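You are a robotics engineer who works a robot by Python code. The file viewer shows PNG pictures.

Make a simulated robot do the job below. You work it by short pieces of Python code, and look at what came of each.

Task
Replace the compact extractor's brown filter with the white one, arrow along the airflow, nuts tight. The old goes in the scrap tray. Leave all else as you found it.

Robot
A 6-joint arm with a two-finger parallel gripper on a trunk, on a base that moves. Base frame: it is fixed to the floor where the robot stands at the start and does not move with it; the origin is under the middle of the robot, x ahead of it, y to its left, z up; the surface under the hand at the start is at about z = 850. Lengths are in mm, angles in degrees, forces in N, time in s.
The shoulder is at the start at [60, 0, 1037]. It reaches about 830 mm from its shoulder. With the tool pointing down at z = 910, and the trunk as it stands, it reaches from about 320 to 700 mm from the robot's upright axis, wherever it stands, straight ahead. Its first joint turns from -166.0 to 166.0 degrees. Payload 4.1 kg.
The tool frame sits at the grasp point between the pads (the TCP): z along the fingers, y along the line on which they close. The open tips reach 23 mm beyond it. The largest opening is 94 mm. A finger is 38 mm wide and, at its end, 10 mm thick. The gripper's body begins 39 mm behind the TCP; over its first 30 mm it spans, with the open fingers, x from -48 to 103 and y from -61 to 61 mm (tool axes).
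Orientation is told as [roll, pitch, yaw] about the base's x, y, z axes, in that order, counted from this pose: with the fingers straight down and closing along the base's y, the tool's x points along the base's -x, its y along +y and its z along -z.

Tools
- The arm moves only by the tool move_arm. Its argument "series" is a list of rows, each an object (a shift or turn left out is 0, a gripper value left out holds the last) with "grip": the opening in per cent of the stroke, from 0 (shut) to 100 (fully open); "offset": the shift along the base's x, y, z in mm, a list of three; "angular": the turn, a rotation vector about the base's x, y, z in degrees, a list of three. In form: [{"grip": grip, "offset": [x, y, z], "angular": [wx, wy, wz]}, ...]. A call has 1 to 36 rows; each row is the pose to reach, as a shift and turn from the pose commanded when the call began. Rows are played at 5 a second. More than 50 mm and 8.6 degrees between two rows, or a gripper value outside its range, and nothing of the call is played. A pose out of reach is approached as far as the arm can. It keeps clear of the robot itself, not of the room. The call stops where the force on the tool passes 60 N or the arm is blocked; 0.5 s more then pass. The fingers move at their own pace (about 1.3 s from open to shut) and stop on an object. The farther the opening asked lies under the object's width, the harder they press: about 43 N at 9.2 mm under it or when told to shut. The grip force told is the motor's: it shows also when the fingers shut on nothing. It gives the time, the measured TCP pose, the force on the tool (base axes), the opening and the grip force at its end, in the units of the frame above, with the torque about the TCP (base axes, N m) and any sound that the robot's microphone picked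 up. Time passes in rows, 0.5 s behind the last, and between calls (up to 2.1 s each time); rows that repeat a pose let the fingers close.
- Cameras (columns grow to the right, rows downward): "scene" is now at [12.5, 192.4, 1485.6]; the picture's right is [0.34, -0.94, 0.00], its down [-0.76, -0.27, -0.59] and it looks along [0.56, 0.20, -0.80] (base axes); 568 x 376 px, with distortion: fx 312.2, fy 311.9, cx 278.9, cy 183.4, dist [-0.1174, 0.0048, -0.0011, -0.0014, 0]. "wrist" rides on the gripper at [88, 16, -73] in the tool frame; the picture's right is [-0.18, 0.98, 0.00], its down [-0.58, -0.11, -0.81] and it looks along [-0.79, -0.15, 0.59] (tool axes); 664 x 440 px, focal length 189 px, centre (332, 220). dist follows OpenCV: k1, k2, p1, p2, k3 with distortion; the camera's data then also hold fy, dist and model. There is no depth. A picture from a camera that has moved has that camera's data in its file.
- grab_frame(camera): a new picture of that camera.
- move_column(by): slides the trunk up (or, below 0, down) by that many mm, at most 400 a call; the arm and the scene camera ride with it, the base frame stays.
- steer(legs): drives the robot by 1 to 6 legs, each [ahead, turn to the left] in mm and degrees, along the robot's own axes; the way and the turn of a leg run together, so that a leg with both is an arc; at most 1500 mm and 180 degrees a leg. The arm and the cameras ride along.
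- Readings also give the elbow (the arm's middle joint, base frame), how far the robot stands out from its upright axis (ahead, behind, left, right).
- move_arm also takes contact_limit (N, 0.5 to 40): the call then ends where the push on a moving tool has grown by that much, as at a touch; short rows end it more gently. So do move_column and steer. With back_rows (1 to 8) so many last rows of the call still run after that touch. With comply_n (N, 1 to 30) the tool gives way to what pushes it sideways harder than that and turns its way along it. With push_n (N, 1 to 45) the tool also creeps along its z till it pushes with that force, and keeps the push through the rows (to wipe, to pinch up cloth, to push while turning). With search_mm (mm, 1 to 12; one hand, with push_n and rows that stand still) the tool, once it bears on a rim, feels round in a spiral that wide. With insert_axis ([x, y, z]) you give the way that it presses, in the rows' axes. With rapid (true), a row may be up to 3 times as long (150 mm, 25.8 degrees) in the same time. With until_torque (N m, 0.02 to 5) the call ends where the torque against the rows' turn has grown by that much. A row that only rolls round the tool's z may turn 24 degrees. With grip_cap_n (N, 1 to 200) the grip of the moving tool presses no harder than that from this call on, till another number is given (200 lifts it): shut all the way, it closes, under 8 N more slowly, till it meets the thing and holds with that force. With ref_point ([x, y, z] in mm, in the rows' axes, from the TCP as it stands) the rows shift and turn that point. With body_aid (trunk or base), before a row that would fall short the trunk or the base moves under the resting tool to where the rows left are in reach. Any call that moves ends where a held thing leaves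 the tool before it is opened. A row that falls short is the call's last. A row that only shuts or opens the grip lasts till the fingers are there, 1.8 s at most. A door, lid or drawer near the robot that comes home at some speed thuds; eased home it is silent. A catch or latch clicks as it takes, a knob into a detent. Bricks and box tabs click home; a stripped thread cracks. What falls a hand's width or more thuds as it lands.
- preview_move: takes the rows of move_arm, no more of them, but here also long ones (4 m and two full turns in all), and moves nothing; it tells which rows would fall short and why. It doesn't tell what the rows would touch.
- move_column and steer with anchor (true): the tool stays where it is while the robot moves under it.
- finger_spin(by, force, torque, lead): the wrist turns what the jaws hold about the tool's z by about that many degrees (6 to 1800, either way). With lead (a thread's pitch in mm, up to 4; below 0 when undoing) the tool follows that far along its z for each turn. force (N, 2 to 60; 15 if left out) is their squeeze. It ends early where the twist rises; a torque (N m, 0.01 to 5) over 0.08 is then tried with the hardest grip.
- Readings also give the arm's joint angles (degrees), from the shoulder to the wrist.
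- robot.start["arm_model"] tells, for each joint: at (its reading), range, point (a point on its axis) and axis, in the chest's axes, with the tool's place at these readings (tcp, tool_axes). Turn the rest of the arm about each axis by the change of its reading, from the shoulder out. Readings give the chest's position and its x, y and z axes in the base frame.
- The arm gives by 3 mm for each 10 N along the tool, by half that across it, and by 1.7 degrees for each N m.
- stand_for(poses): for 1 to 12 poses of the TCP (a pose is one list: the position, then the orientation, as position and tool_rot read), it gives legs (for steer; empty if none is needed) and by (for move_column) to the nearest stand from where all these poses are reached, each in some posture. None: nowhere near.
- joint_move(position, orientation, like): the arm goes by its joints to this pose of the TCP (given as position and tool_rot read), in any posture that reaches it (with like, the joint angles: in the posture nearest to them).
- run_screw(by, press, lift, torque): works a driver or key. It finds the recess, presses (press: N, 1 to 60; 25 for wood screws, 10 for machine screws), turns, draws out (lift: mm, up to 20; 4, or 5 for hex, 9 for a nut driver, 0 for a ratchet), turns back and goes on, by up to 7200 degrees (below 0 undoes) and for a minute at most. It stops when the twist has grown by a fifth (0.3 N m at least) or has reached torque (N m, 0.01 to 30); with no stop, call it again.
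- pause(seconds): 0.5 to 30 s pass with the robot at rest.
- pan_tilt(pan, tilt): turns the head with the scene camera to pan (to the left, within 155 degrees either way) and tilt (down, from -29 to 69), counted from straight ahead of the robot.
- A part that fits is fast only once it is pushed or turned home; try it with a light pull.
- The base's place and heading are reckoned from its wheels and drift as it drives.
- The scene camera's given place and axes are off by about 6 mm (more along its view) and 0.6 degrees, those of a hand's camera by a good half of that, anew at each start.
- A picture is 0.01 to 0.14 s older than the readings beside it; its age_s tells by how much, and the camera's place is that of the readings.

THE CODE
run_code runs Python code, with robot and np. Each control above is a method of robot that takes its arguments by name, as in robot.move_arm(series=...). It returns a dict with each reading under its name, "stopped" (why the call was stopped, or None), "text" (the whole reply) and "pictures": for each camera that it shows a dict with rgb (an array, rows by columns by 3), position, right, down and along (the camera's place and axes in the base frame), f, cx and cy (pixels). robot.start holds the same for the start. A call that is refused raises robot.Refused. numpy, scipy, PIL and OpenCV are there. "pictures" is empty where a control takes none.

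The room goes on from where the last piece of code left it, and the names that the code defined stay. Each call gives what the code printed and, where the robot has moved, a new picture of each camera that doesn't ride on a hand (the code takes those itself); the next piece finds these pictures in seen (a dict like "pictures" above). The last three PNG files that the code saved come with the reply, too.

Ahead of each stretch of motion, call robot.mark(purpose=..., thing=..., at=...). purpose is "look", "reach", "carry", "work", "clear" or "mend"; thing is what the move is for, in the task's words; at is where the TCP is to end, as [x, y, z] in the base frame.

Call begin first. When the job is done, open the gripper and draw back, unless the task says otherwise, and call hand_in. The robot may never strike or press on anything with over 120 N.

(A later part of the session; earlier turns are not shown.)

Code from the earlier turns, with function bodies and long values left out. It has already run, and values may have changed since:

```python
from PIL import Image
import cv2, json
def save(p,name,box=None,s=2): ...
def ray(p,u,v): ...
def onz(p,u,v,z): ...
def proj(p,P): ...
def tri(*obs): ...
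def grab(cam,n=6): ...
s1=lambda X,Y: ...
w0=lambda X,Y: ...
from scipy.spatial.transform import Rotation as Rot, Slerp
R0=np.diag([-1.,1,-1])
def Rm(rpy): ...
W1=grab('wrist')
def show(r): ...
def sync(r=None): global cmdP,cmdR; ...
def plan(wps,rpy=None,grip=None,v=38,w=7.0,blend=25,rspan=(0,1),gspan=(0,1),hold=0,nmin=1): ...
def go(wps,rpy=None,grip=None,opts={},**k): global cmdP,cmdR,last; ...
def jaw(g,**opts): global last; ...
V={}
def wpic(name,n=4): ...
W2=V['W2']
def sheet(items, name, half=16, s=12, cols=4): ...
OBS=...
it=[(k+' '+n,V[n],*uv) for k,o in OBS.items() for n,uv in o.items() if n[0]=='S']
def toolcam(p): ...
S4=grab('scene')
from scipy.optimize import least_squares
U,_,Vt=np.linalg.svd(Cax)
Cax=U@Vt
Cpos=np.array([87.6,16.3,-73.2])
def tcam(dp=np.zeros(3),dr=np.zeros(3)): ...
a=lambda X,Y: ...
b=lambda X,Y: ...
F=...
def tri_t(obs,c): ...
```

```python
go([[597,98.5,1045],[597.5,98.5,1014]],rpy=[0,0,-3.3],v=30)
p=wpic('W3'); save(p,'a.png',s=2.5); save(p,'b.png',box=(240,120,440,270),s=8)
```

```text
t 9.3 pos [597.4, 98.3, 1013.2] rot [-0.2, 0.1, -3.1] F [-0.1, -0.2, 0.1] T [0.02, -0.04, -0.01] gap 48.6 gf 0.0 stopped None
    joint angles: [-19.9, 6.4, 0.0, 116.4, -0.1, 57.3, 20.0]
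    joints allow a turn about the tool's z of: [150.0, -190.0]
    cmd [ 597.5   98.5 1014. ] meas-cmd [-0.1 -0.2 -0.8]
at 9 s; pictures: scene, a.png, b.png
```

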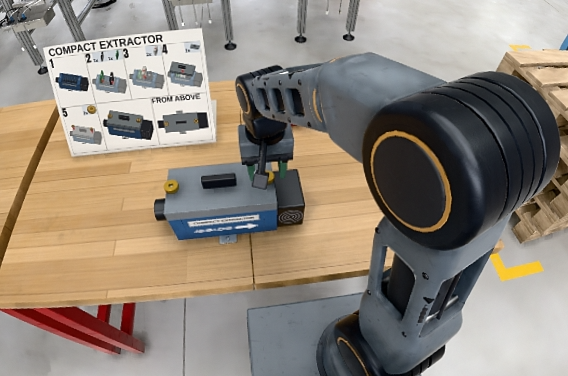

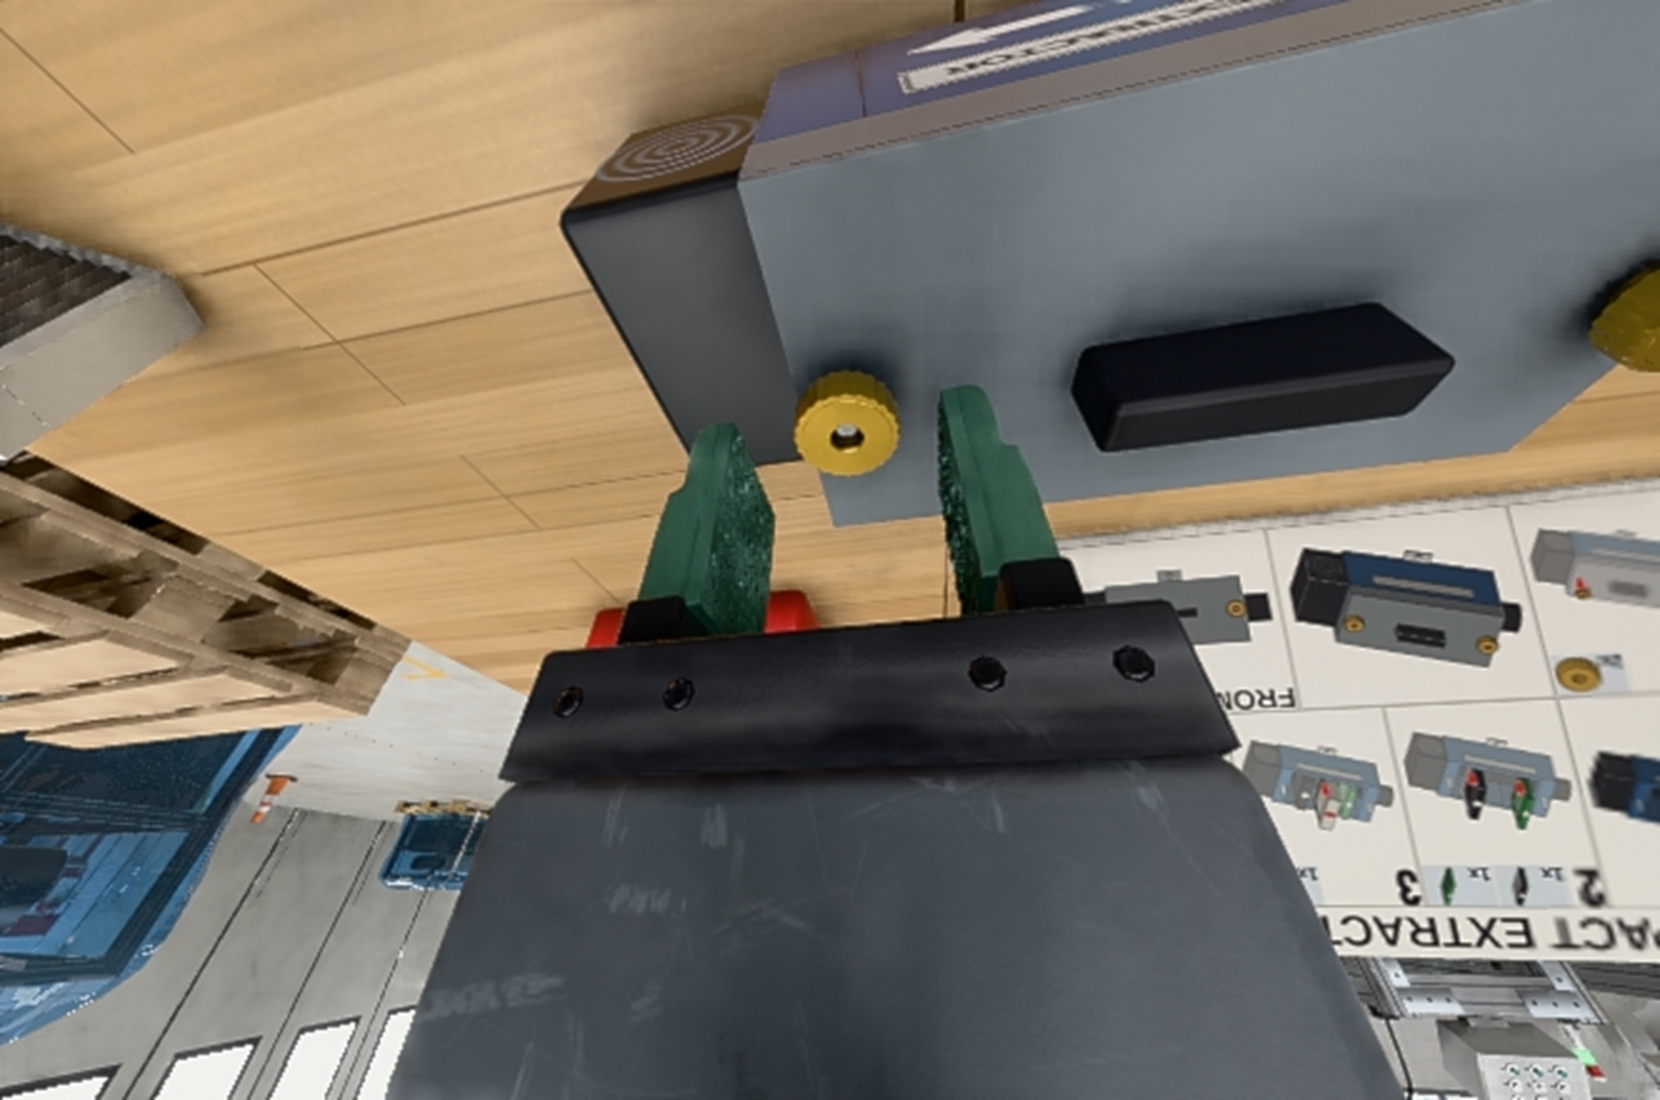

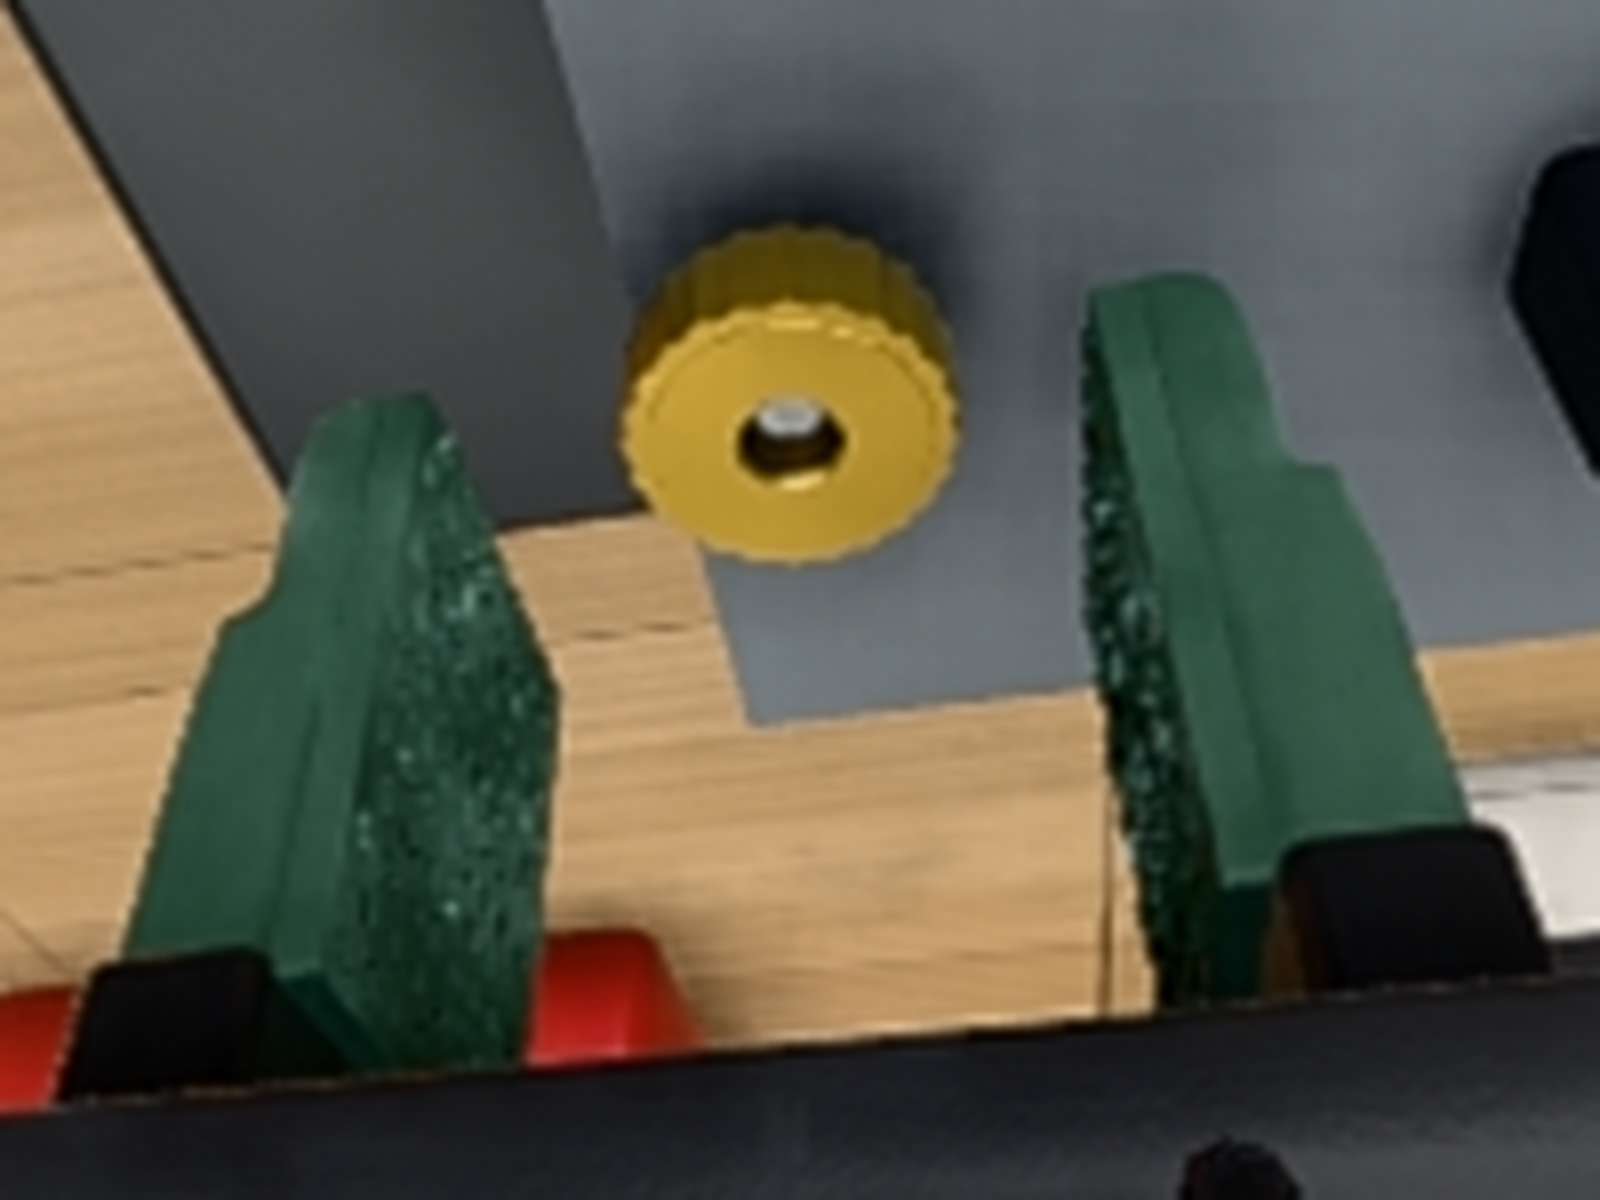

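```python
OBS['nutR'].update({'W1':(609.4,77.1),'W2':(346.6,148.8),'W3':(240+792/8,120+441/8)})
OBS['nutL']['W2']=(570,114.1)
OBS['lidBR']['W3']=(240+750/8,120+727/8); OBS['lidBR']['W1']=(540.8,128.2)
OBS['lidFR']['W3']=(737/2.5,182/2.5); OBS['lidBL']['W3']=(1508/2.5,450/2.5)
OBS['plankT']['W3']=(256/2.5,263/2.5); OBS['ftip'].update({'W1':(242.3,85.1),'W2':(41.8,146.2)})
OBS['plankT2']={'W1':(681/2,263/2),'W2':(538/2.5,418/2.5),'W3':(461/2.5,454/2.5),'S3':(358,151.5)}
OBS['plankT']['S3']=(1135/3,635/3); del OBS['plankT']['S3']
OBS['cardN']={'W2':(1467/2.5,602/2.5),'W3':(1579/2.5,675/2.5),'S3':(275/3,326/3)}
OBS['cardN2']={'W1':(1194/2,381/2),'W2':(1186/2.5,552/2.5),'W3':(1236/2.5,608/2.5),'S3':(501/3,372/3)}
def tpose(p):
    # best guess of the tool's pose for a wrist picture: mean of picture's, reading's
    Rp=np.array([p['right'],p['down'],p['along']]).T@Cax
    R=Rot.from_matrix([Rp,Rm(p['rpy']).as_matrix()@R0]).mean().as_matrix()
    P=np.mean([p['position']-Rp@Cpos,p['tcp']]+([p['cmd']] if np.linalg.norm(p['cmd']-p['tcp'])<2 else []),0)
    return P,R
def wcam(p,cal,e=np.zeros(6)):
    P,R=p.setdefault('tp',None) or p.__setitem__('tp',tpose(p)) or p['tp']
    R=Rot.from_rotvec(e[3:],degrees=True).as_matrix()@R; c=tcam(cal[:3],cal[3:])
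    q=dict(c); q['position']=P+e[:3]+R@c['position']; q['rgb']=p['rgb']
    for k in('right','down','along'): q[k]=R@c[k]
    return q
def scam(p,cal):
    A=np.array([p['right'],p['down'],p['along']]).T; B=A@Rot.from_rotvec(cal[3:],degrees=True).as_matrix()
    q=dict(p); q['position']=p['position']+A@cal[:3]; q['right'],q['down'],q['along']=B.T; return q
def extra0(X):
    r=[]
    z=[X[k][2] for k in('lidFL','lidFR','lidBL','lidBR')]; r+=list((z-np.mean(z))/.1)
    r+=list((X['lidFL']+X['lidBR']-X['lidFR']-X['lidBL'])[:2]/.2)
    u=X['lidFL']-X['lidFR']; r.append(u@(X['lidBR']-X['lidFR'])/np.linalg.norm(u)/.2)
    r.append((X['nutL'][2]-X['nutR'][2])/.2)
    r+= [(X['fTL'][2]-X['fBL'][2])/.1,(X['fTL'][2]-X['ftip'][2])/.1,(X['plankT'][2]-X['plankT2'][2])/.1,(X['plankT'][2]-X['fbotR'][2])/.3]
    return r
extra=extra0
def BA(verbose=True):
    global CW,CS,PT,EV
    names=list(OBS); views=sorted({n for o in OBS.values() for n in o})
    def cam(n,x):
        e=x[16+6*views.index(n):][:6]
        return wcam(V[n],x[:6],e) if n[0]=='W' else scam(V[n],x[6:12]+e)
    X0=[tri(*[(V[n],*uv) for n,uv in OBS[k].items()])[0] for k in names]
    x0=np.r_[np.zeros(12),18,18,-27,23,np.zeros(6*len(views)),np.ravel(X0)]; o=16+6*len(views)
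    def res(x,pr=False):
        X=dict(zip(names,x[o:].reshape(-1,3))); C={n:cam(n,x) for n in views}; r=[]
        for k in names:
            for n,uv in OBS[k].items():
                d=proj(C[n],X[k])-uv; r+=list(d/.4)
                if pr and np.abs(d).max()>.8: print('  res',k,n,d)
        c=tcam(x[:3],x[3:6])
        for k,(px,pz) in dict(tipnear=(x[12],x[15]),tipfar=(-x[12],x[15]),topnear=(x[13],x[14])).items():
            for y,uv in F[k]: r+=list((proj(c,[px,y,pz])-uv)/.4)
        r+=[(x[15]-23)/.7,(x[12]-x[13])/.5]
        r+=list(x[:3]/3)+list(x[3:6]/.35)+list(x[6:9]/6)+list(x[9:12]/.6)
        e=x[16:o].reshape(-1,6); r+=list((e/[.35,.35,.35,.1,.1,.1]).ravel())
        return np.array(r+extra(X))
    s=least_squares(res,x0,loss='soft_l1',f_scale=2); x=s.x; res(x,verbose)
    CW,CS=x[:6],x[6:12]; PT=dict(zip(names,x[o:].reshape(-1,3))); EV={n:cam(n,x) for n in views}
    if verbose:
        print('CW',CW,'CS',CS,'pad',x[12:16],'cost',s.cost)
        for k in names: print(k,PT[k])
BA()
```

```text
res lidBL W2 [-0.91  0.01]
  res lidFR W2 [-0.09  0.92]
  res plankT2 S3 [ 7.87 21.39]
CW [-1.36 -4.22  3.15 -0.05  0.07  0.23] CS [ 0.14 -4.63 -4.17 -0.57 -0.2  -0.38] pad [ 17.91  17.73 -27.4   22.93] cost 176.84682055910272
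nutR [598.46  98.77 979.97]
nutL [611.98 296.85 979.96]
lidBR [654.56  81.21 963.92]
lidBL [669.22 307.   963.92]
lidFR [539.99  88.47 963.89]
lidFL [554.7  314.14 963.87]
plankT [ 542.06 -168.39  846.22]
fTL [ 536.55 -209.74  945.81]
fBL [ 557.83 -227.51  945.81]
ftip [ 526.92 -265.27  945.81]
fbotR [ 475.45 -290.24  846.3 ]
plankT2 [ 661.87 -174.6   846.22]
cardN [928.95 527.8  962.28]
cardN2 [883.98 332.73 909.52]
at 9 s; pictures: none, as the robot has not moved
```

```python
del OBS['plankT2']['S3']; BA()
nR=PT['nutR'].copy(); zl=PT['lidFR'][2]
go([[nR[0],nR[1],zl+26]],grip=42,v=14)
p=wpic('W4'); c=wcam(p,CW); save(p,'a.png',box=(240,120,440,270),s=8); print(proj(c,nR))
robot.mark(purpose='work',thing='right nut',at=[float(nR[0]),float(nR[1]),float(zl+38)])
r=robot.finger_spin(by=-360,force=20,torque=1.0,lead=-2); last=r; print(r['text'])
sync(); p=wpic('W5'); save(p,'b.png',box=(240,120,440,270),s=8)
```

```text
res lidBL W2 [-0.94  0.05]
  res lidFR W2 [-0.08  0.94]
  res fTL S3 [ 1.07 -0.23]
CW [-1.4  -4.13  3.12 -0.02  0.08  0.27] CS [ 1.47 -1.16 -3.91 -0.26 -0.32 -0.44] pad [ 17.9   17.72 -27.42  22.9 ] cost 35.316095863594
nutR [598.81  98.7  979.6 ]
nutL [612.26 297.15 979.6 ]
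lidBR [654.98  81.1  963.55]
lidBL [669.68 307.29 963.55]
lidFR [540.1   88.39 963.52]
lidFL [554.85 314.44 963.5 ]
plankT [ 541.91 -168.68  846.12]
fTL [ 536.44 -209.65  946.19]
fBL [ 557.68 -227.38  946.2 ]
ftip [ 526.74 -265.05  946.19]
fbotR [ 475.22 -290.48  846.22]
plankT2 [ 661.48 -175.36  846.12]
cardN [932.59 530.86 960.83]
cardN2 [886.54 334.   908.1 ]
t 10.2 pos [596.1, 99.0, 989.2] rot [-0.2, 0.1, -3.1] F [-0.8, -0.5, -0.4] T [0.0, -0.01, 0.02] gap 39.7 gf 0.0 stopped None
    joint angles: [-19.9, 8.8, 0.0, 118.1, -0.1, 53.3, 20.0]
    joints allow a turn about the tool's z of: [150.0, -190.0]
    cmd [598.81  98.7  989.52] meas-cmd [-2.71  0.3  -0.32]
[338.95 201.02]
time: 28.3
position: [597.4, 99.8, 993.8]
tool_rot: [-0.1, -0.2, -3.3]
wrist_force: [-0.3, -0.5, -0.4]
mean force: [-0.1, -0.21, -2.2]
torque: [-0.02, 0.02, 0.0]
finger_gap: 45.2
grasp_force: 0.0
joint angles: [-20.0, 8.1, 0.0, 118.2, -0.2, 53.5, 20.2]
elbow: [314.8, 13.6, 1344.0]
trunk travel left (down, up): [-467.0, 123.0]
robot x, y, heading: [179.1, -6.4, -3.2]
stands out: [463.0, 255.0, 276.0, 268.0]
chest position: [178.7, -4.8, 1036.7]
chest axes: [[0.9985, -0.0555, 0.0], [0.0555, 0.9985, -0.0001], [0.0, 0.0001, 1.0]]
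head pan, tilt: [-8.1, 53.1]
fingers rolled: -360.0
strokes: 4
at 28 s; pictures: scene, a.png, b.png
```

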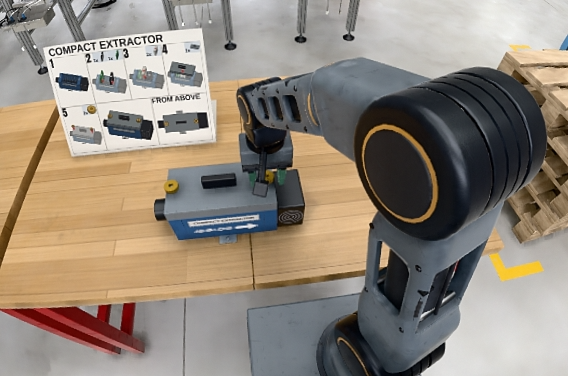

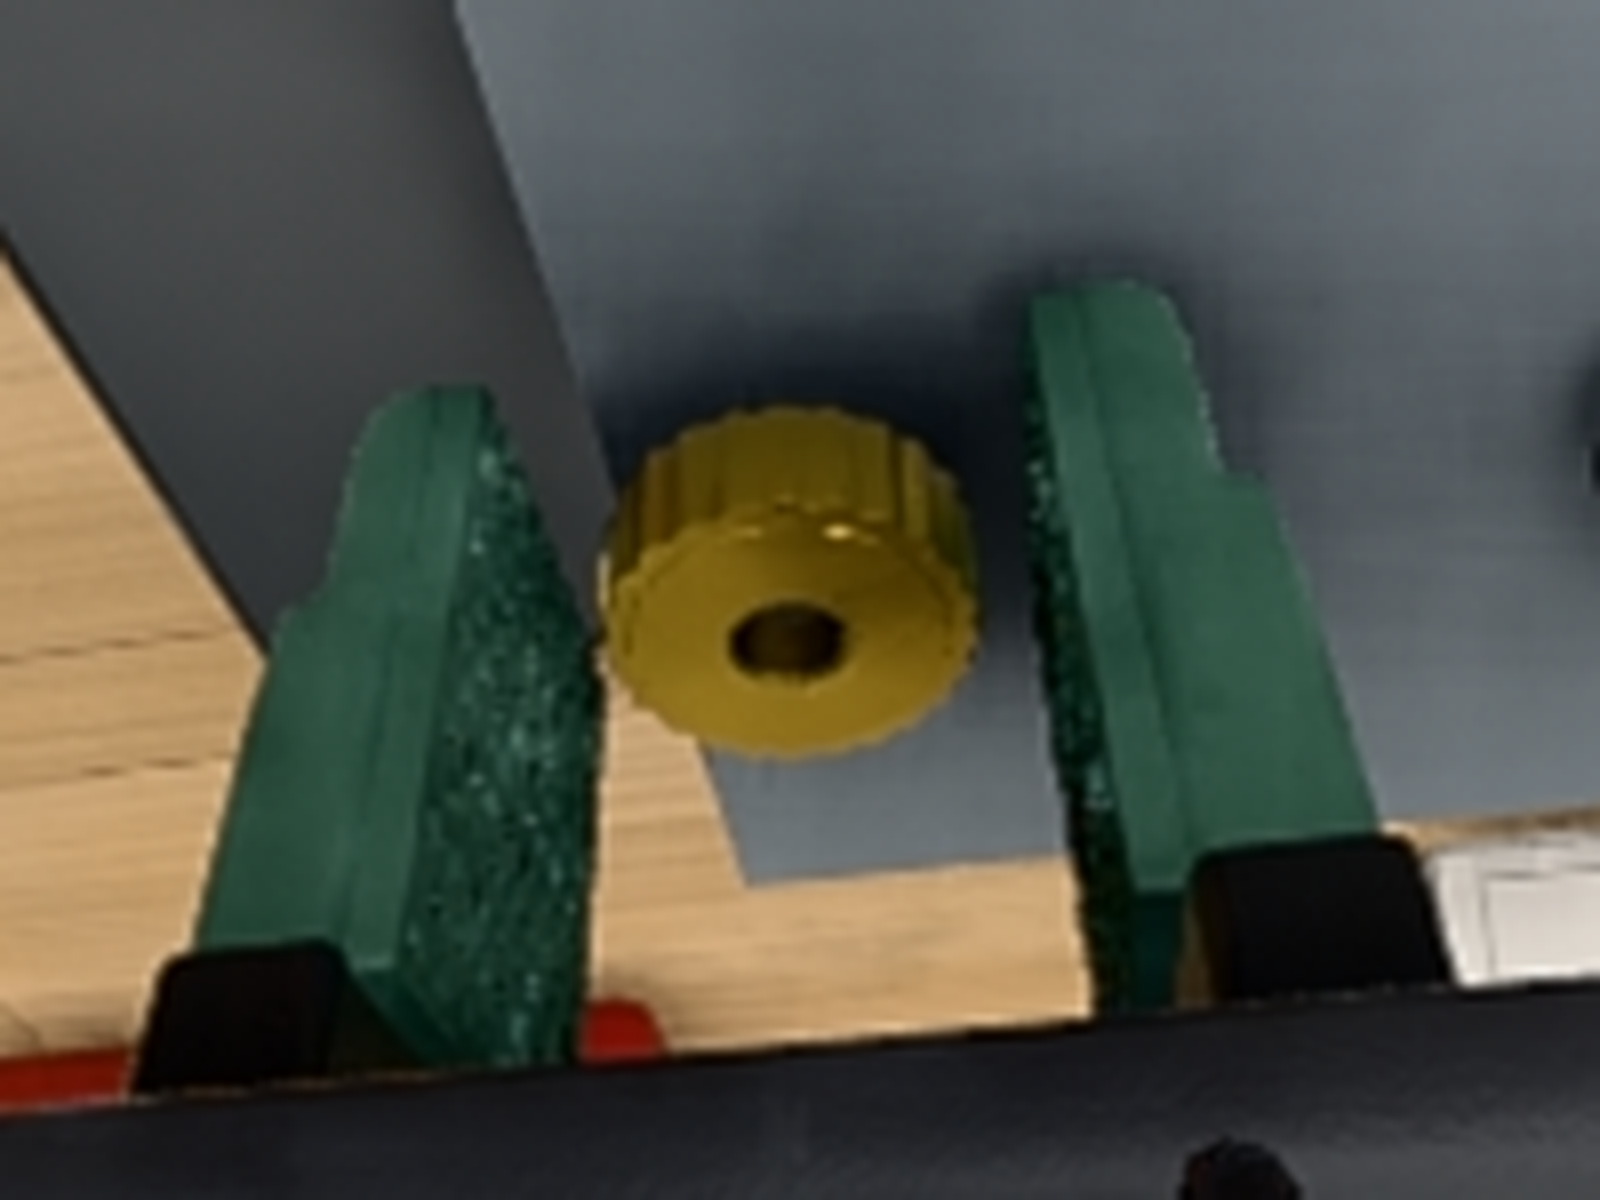

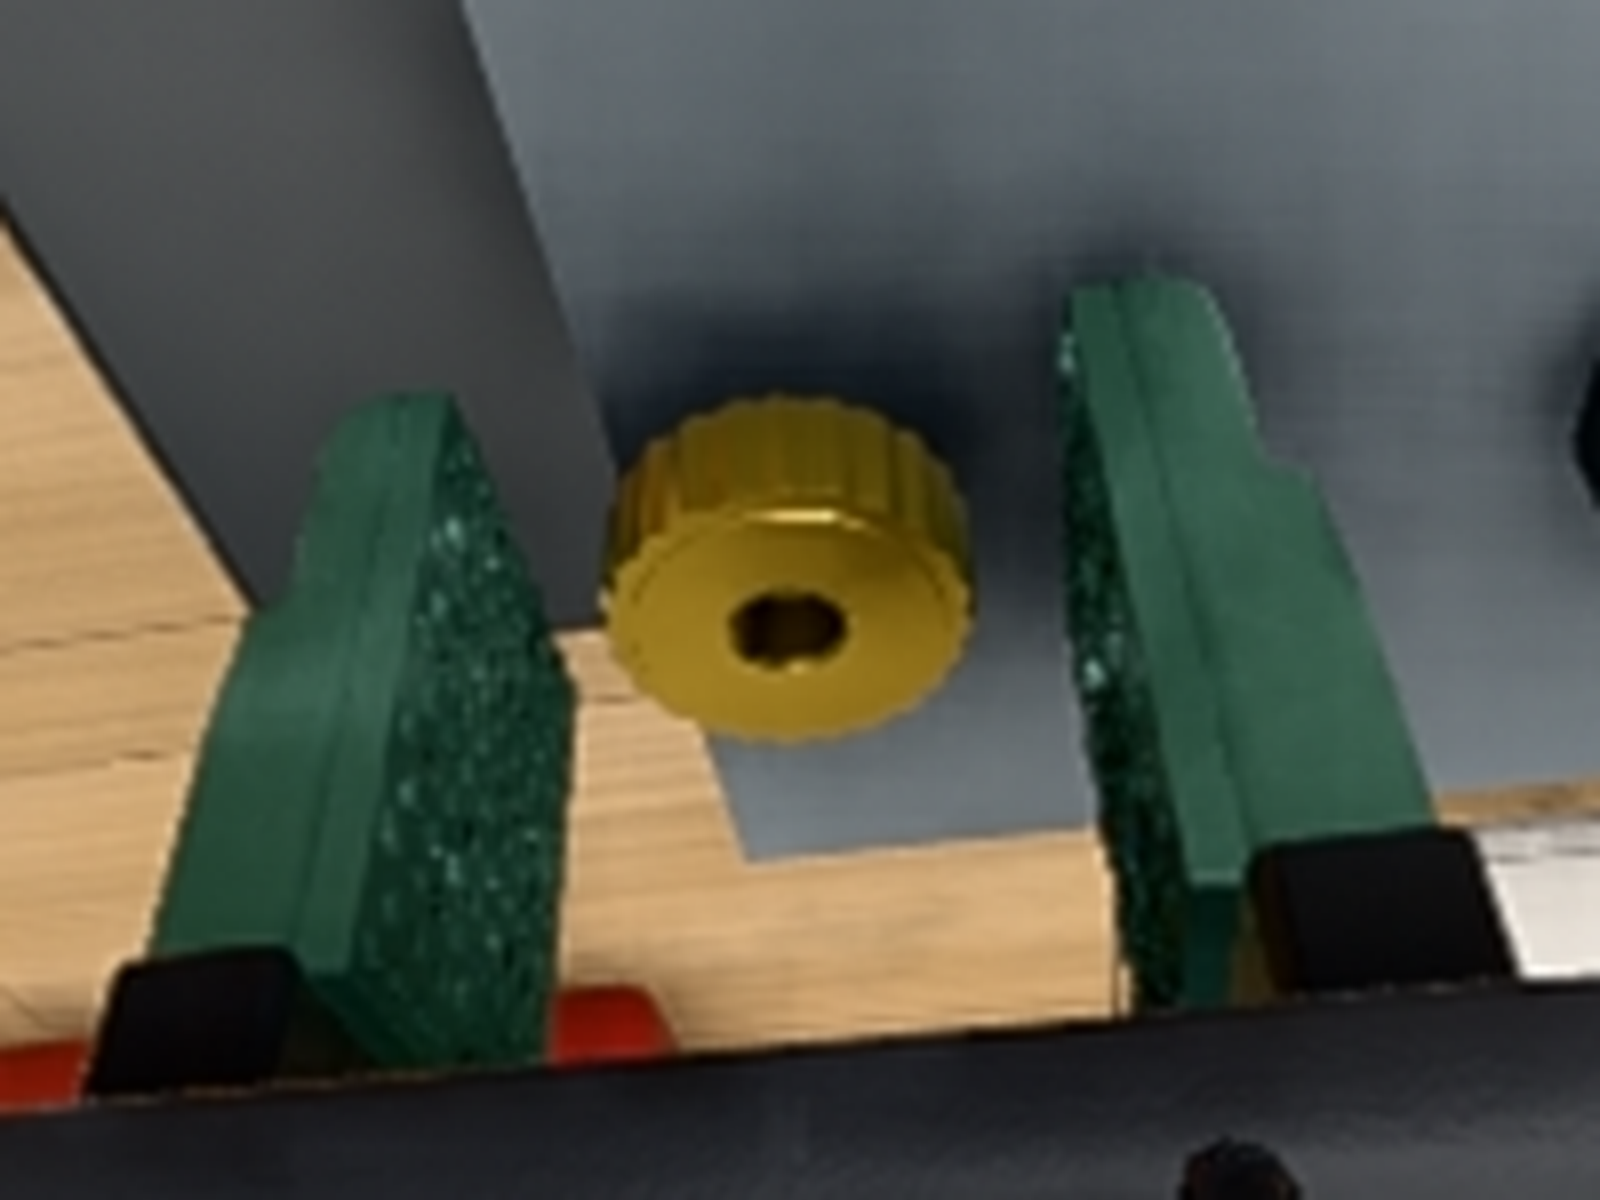

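```python
def warp_patch(src,dst,P,half,zplane):
    # patch round P as dst would see it, drawn from src by a level plane
    uv=proj(dst,P); g=np.arange(-half,half+1)
    U,Vv=np.meshgrid(uv[0]+g,uv[1]+g)
    d=dst['right']*((U-332)/189.2)[...,None]+dst['down']*((Vv-220)/189.2)[...,None]+dst['along']
    X=dst['position']+d*((zplane-dst['position'][2])/d[...,2])[...,None]
    m=proj(src,X.reshape(-1,3)).reshape(*U.shape,2).astype(np.float32)-.5
    return cv2.remap(np.asarray(src['rgb'],np.float32),m[...,0],m[...,1],cv2.INTER_CUBIC),uv
it=[]
for n in('W3','W4','W5'):
    c=wcam(V[n],CW); print(n,V[n]['tp'][0])
    for k in('lidFR','lidBR','lidBL','plankT','nutR'): it.append((k+n,V[n],*proj(c,PT[k])))
sheet(it,'a.png',half=10,s=15,cols=5)
```

```text
W3 [ 597.89   98.3  1013.86]
W4 [597.64  98.93 989.46]
W5 [597.26  99.37 993.87]
at 28 s; pictures: a.png
```

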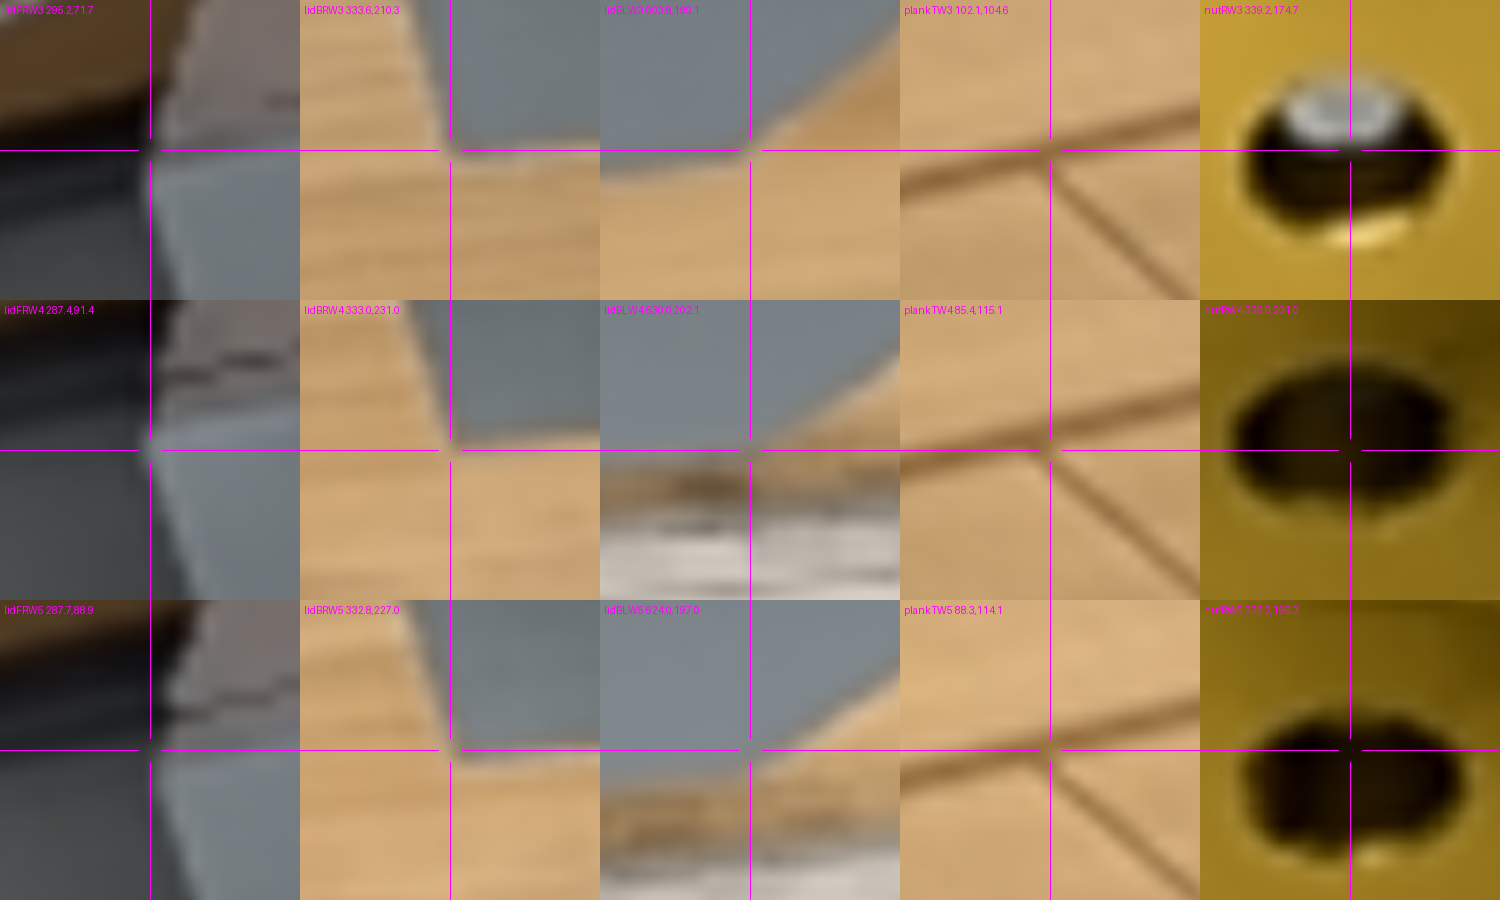

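```python
r=robot.finger_spin(by=-1080,force=20,lead=-1.1); last=r; show(r)
sync(); p=wpic('W6'); save(p,'b.png',box=(240,120,440,270),s=8)
def check(n,keys,name='a.png'):
    c=wcam(V[n],CW); print(n,V[n]['tp'][0])
    sheet([(k+n,V[n],*proj(c,PT[k])) for k in keys],name,half=10,s=15,cols=5)
check('W6',('lidFR','lidBR','lidBL','plankT','nutR'))
```

```text
t 75.5 pos [596.2, 99.7, 997.3] rot [-0.1, -0.3, -2.8] F [0.2, 0.2, -0.1] T [-0.01, 0.03, 0.01] gap 45.2 gf 0.0 stopped None
    mean force: [-0.25, -0.61, -1.11]
    joint angles: [-20.0, 7.7, 0.0, 117.9, -0.2, 54.2, 19.9]
    fingers rolled: -1080.0
    strokes: 8
W6 [596.29  99.73 997.12]
at 76 s; pictures: scene, b.png, a.png
```

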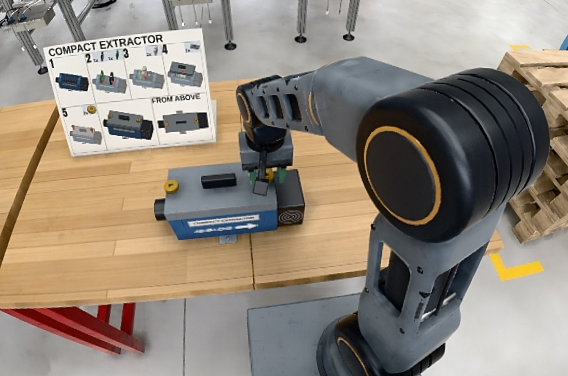

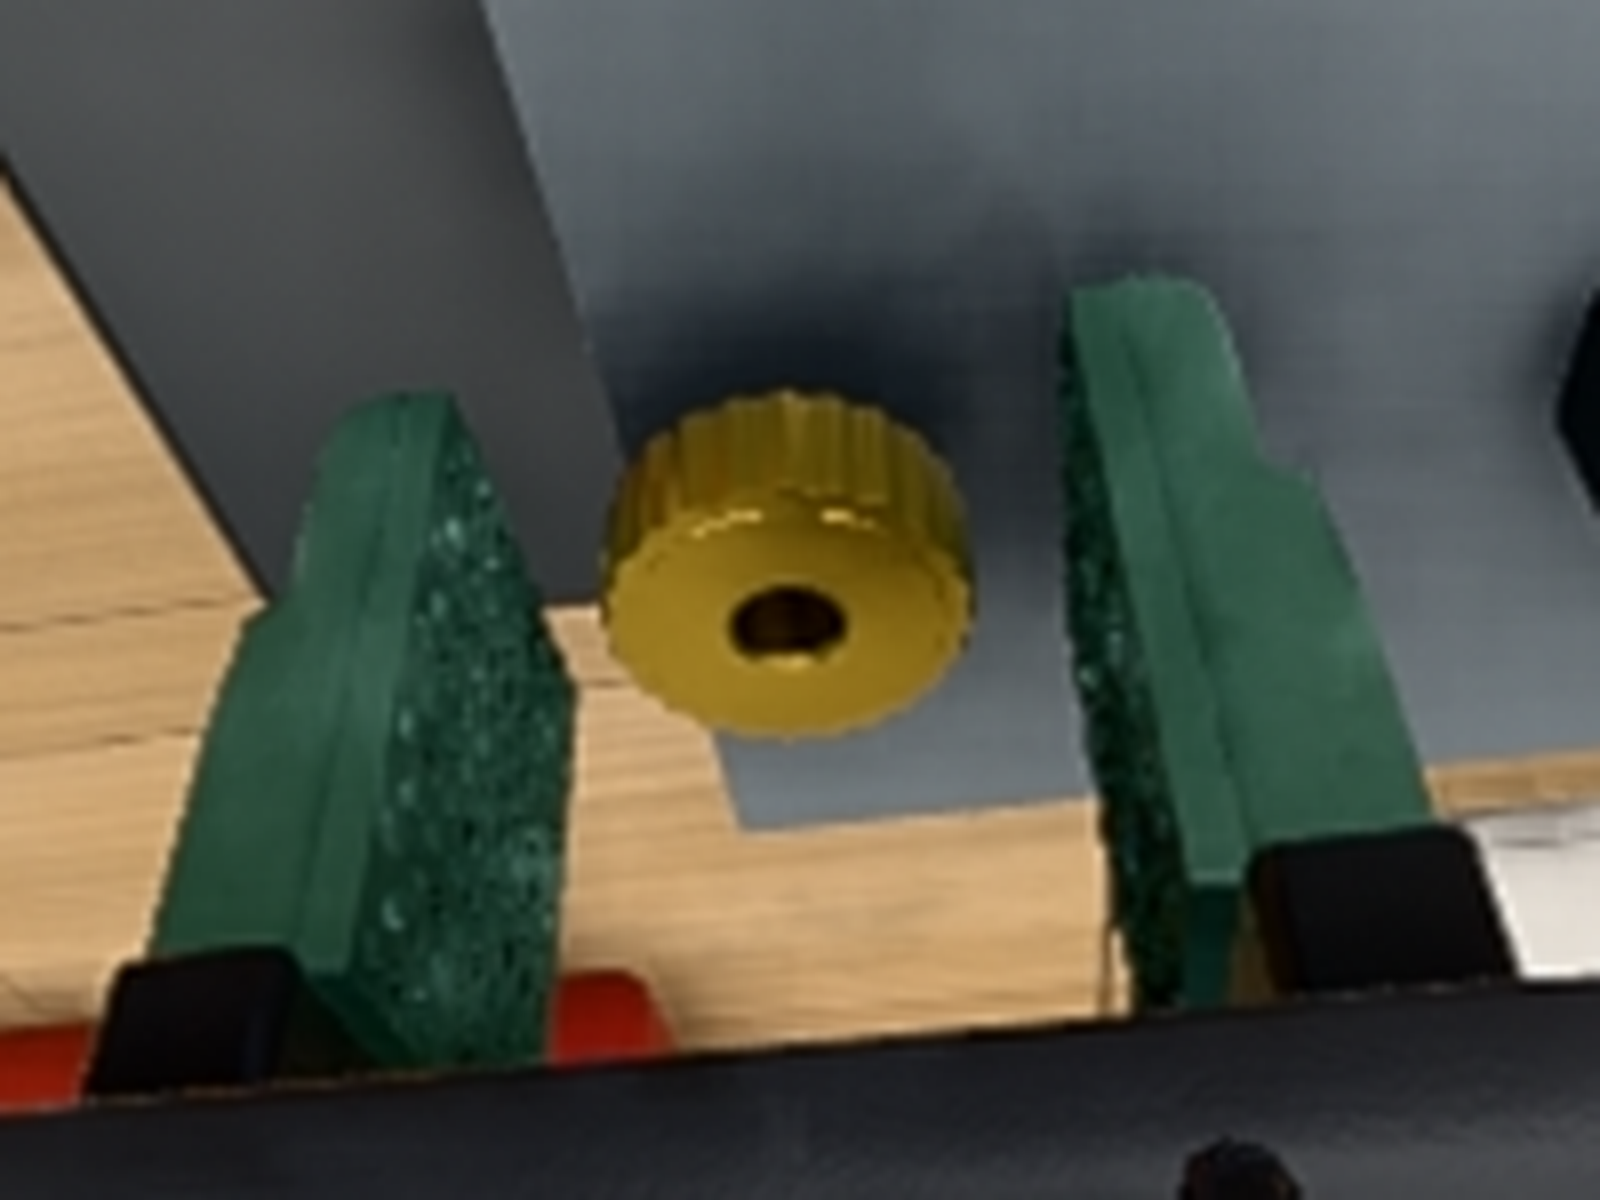

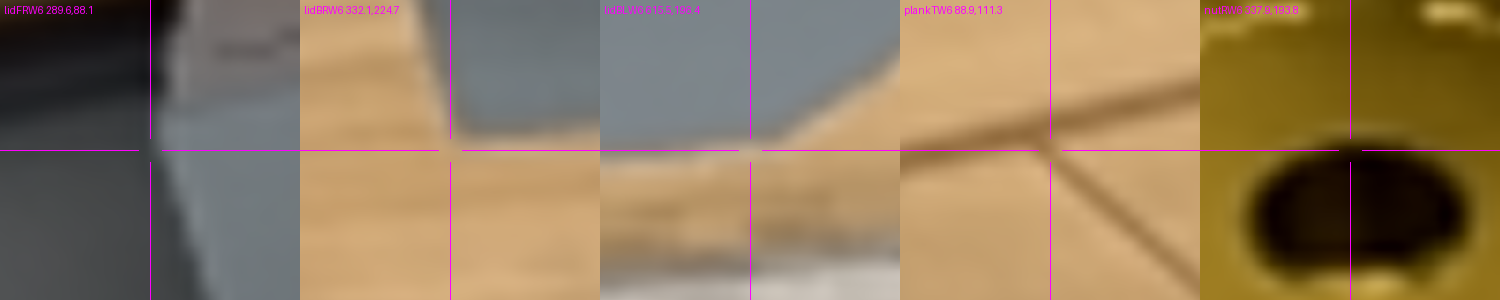

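```python
r=robot.finger_spin(by=-1800,force=20,lead=-1.1); last=r; show(r)
sync(); p=wpic('W7'); save(p,'b.png',box=(240,120,440,270),s=8)
check('W7',('lidFR','lidBR','lidBL','plankT','nutR'))
```

```text
t 82.5 pos [595.4, 98.8, 1001.4] rot [0.1, 0.1, 167.3] F [1.0, -0.2, -0.8] T [0.01, -0.01, -0.03] gap 29.1 gf 20.8 stopped it has come off its thread and is still held
    joint angles: [-19.9, 7.2, 0.0, 117.7, -0.2, 55.0, -150.3]
    fingers rolled: -170.0
    strokes: 2
    stopped: it has come off its thread and is still held
W7 [ 595.72   98.73 1001.48]
at 83 s; pictures: scene, b.png, a.png
```

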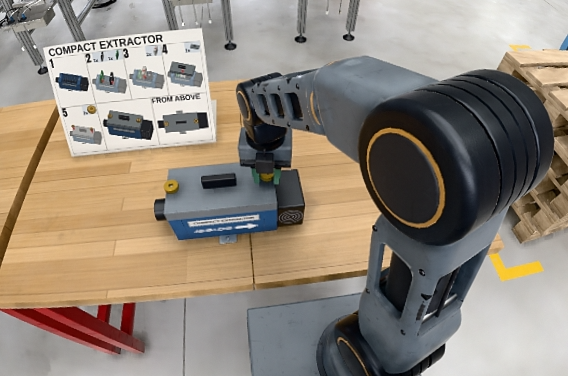

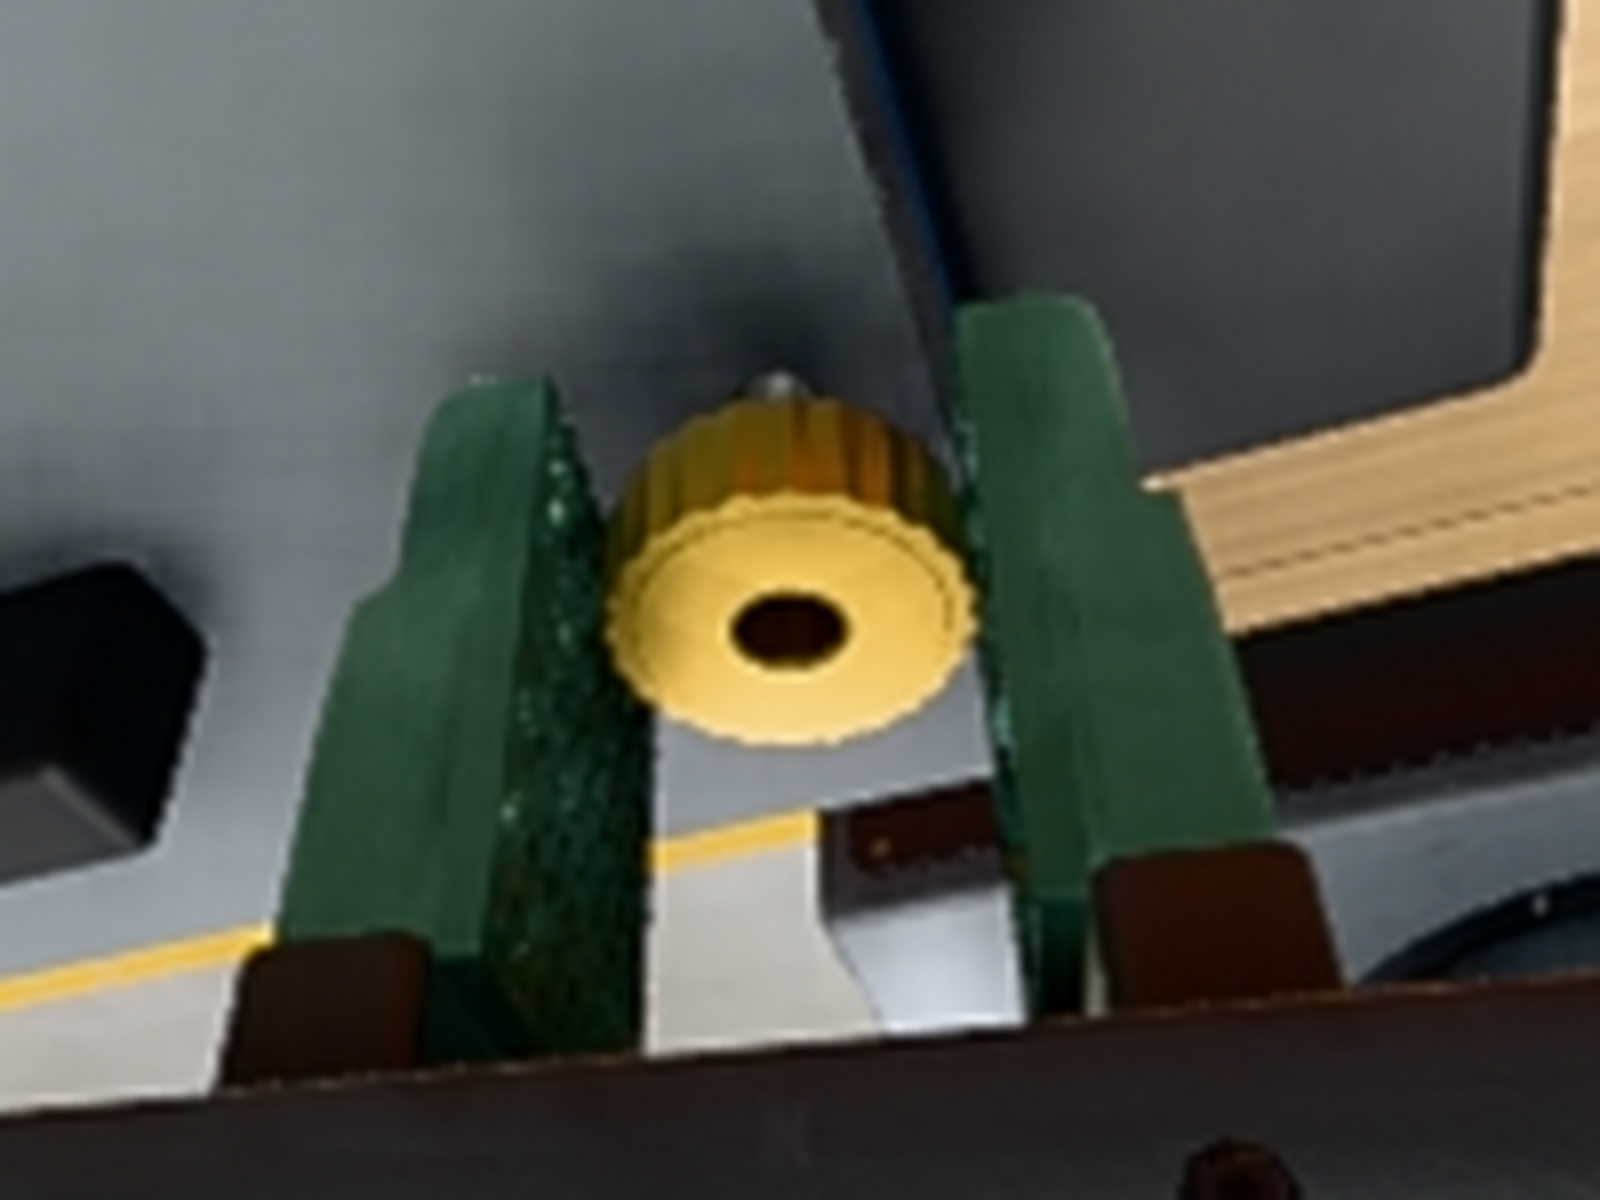

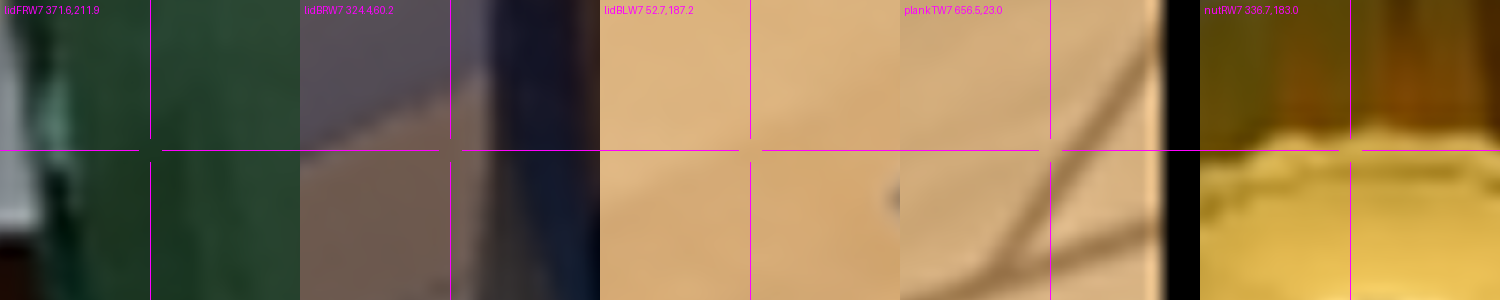

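```python
from PIL import ImageDraw
def overlay(p,c,pts,name,s=2.5,box=None):
    box=box or (0,0,p['rgb'].shape[1],p['rgb'].shape[0])
    im=Image.fromarray(np.asarray(p['rgb']).astype('uint8')).crop(box); im=im.resize((int(im.width*s),int(im.height*s)),Image.LANCZOS); d=ImageDraw.Draw(im)
    for k,P in pts.items():
        if (np.array(P)-c['position'])@c['along']<5: continue
        u,v=(proj(c,P)-box[:2])*s; d.line([(u-7,v),(u+7,v)],fill=(255,0,255)); d.line([(u,v-7),(u,v+7)],fill=(255,0,255)); d.text((u+5,v+5),str(k),fill=(255,0,255))
    im.save(name)
overlay(V['W7'],wcam(V['W7'],CW),PT,'a.png')
print({k:v for k,v in V['W7'].items() if k!='rgb'})
```

```text
{'position': array([ 678.2,   63.3, 1074.8]), 'right': array([-0.4 , -0.92,  0.  ]), 'down': array([-0.54,  0.24,  0.81]), 'along': array([-0.74,  0.32, -0.59]), 'f': 189.2, 'cx': 332.0, 'cy': 220.0, 'age_s': 0.025, 'tcp': array([ 595.4,   98.8, 1001.4]), 'rpy': array([  0.1,   0.1, 167.3]), 'cmd': array([ 595.4,   98.8, 1001.4]), 'gap': 29.1, 'tp': (array([ 595.72,   98.73, 1001.48]), array([[ 0.98, -0.22,  0.  ],
       [-0.22, -0.98, -0.  ],
       [ 0.  ,  0.  , -1.  ]]))}
at 83 s; pictures: a.png
```

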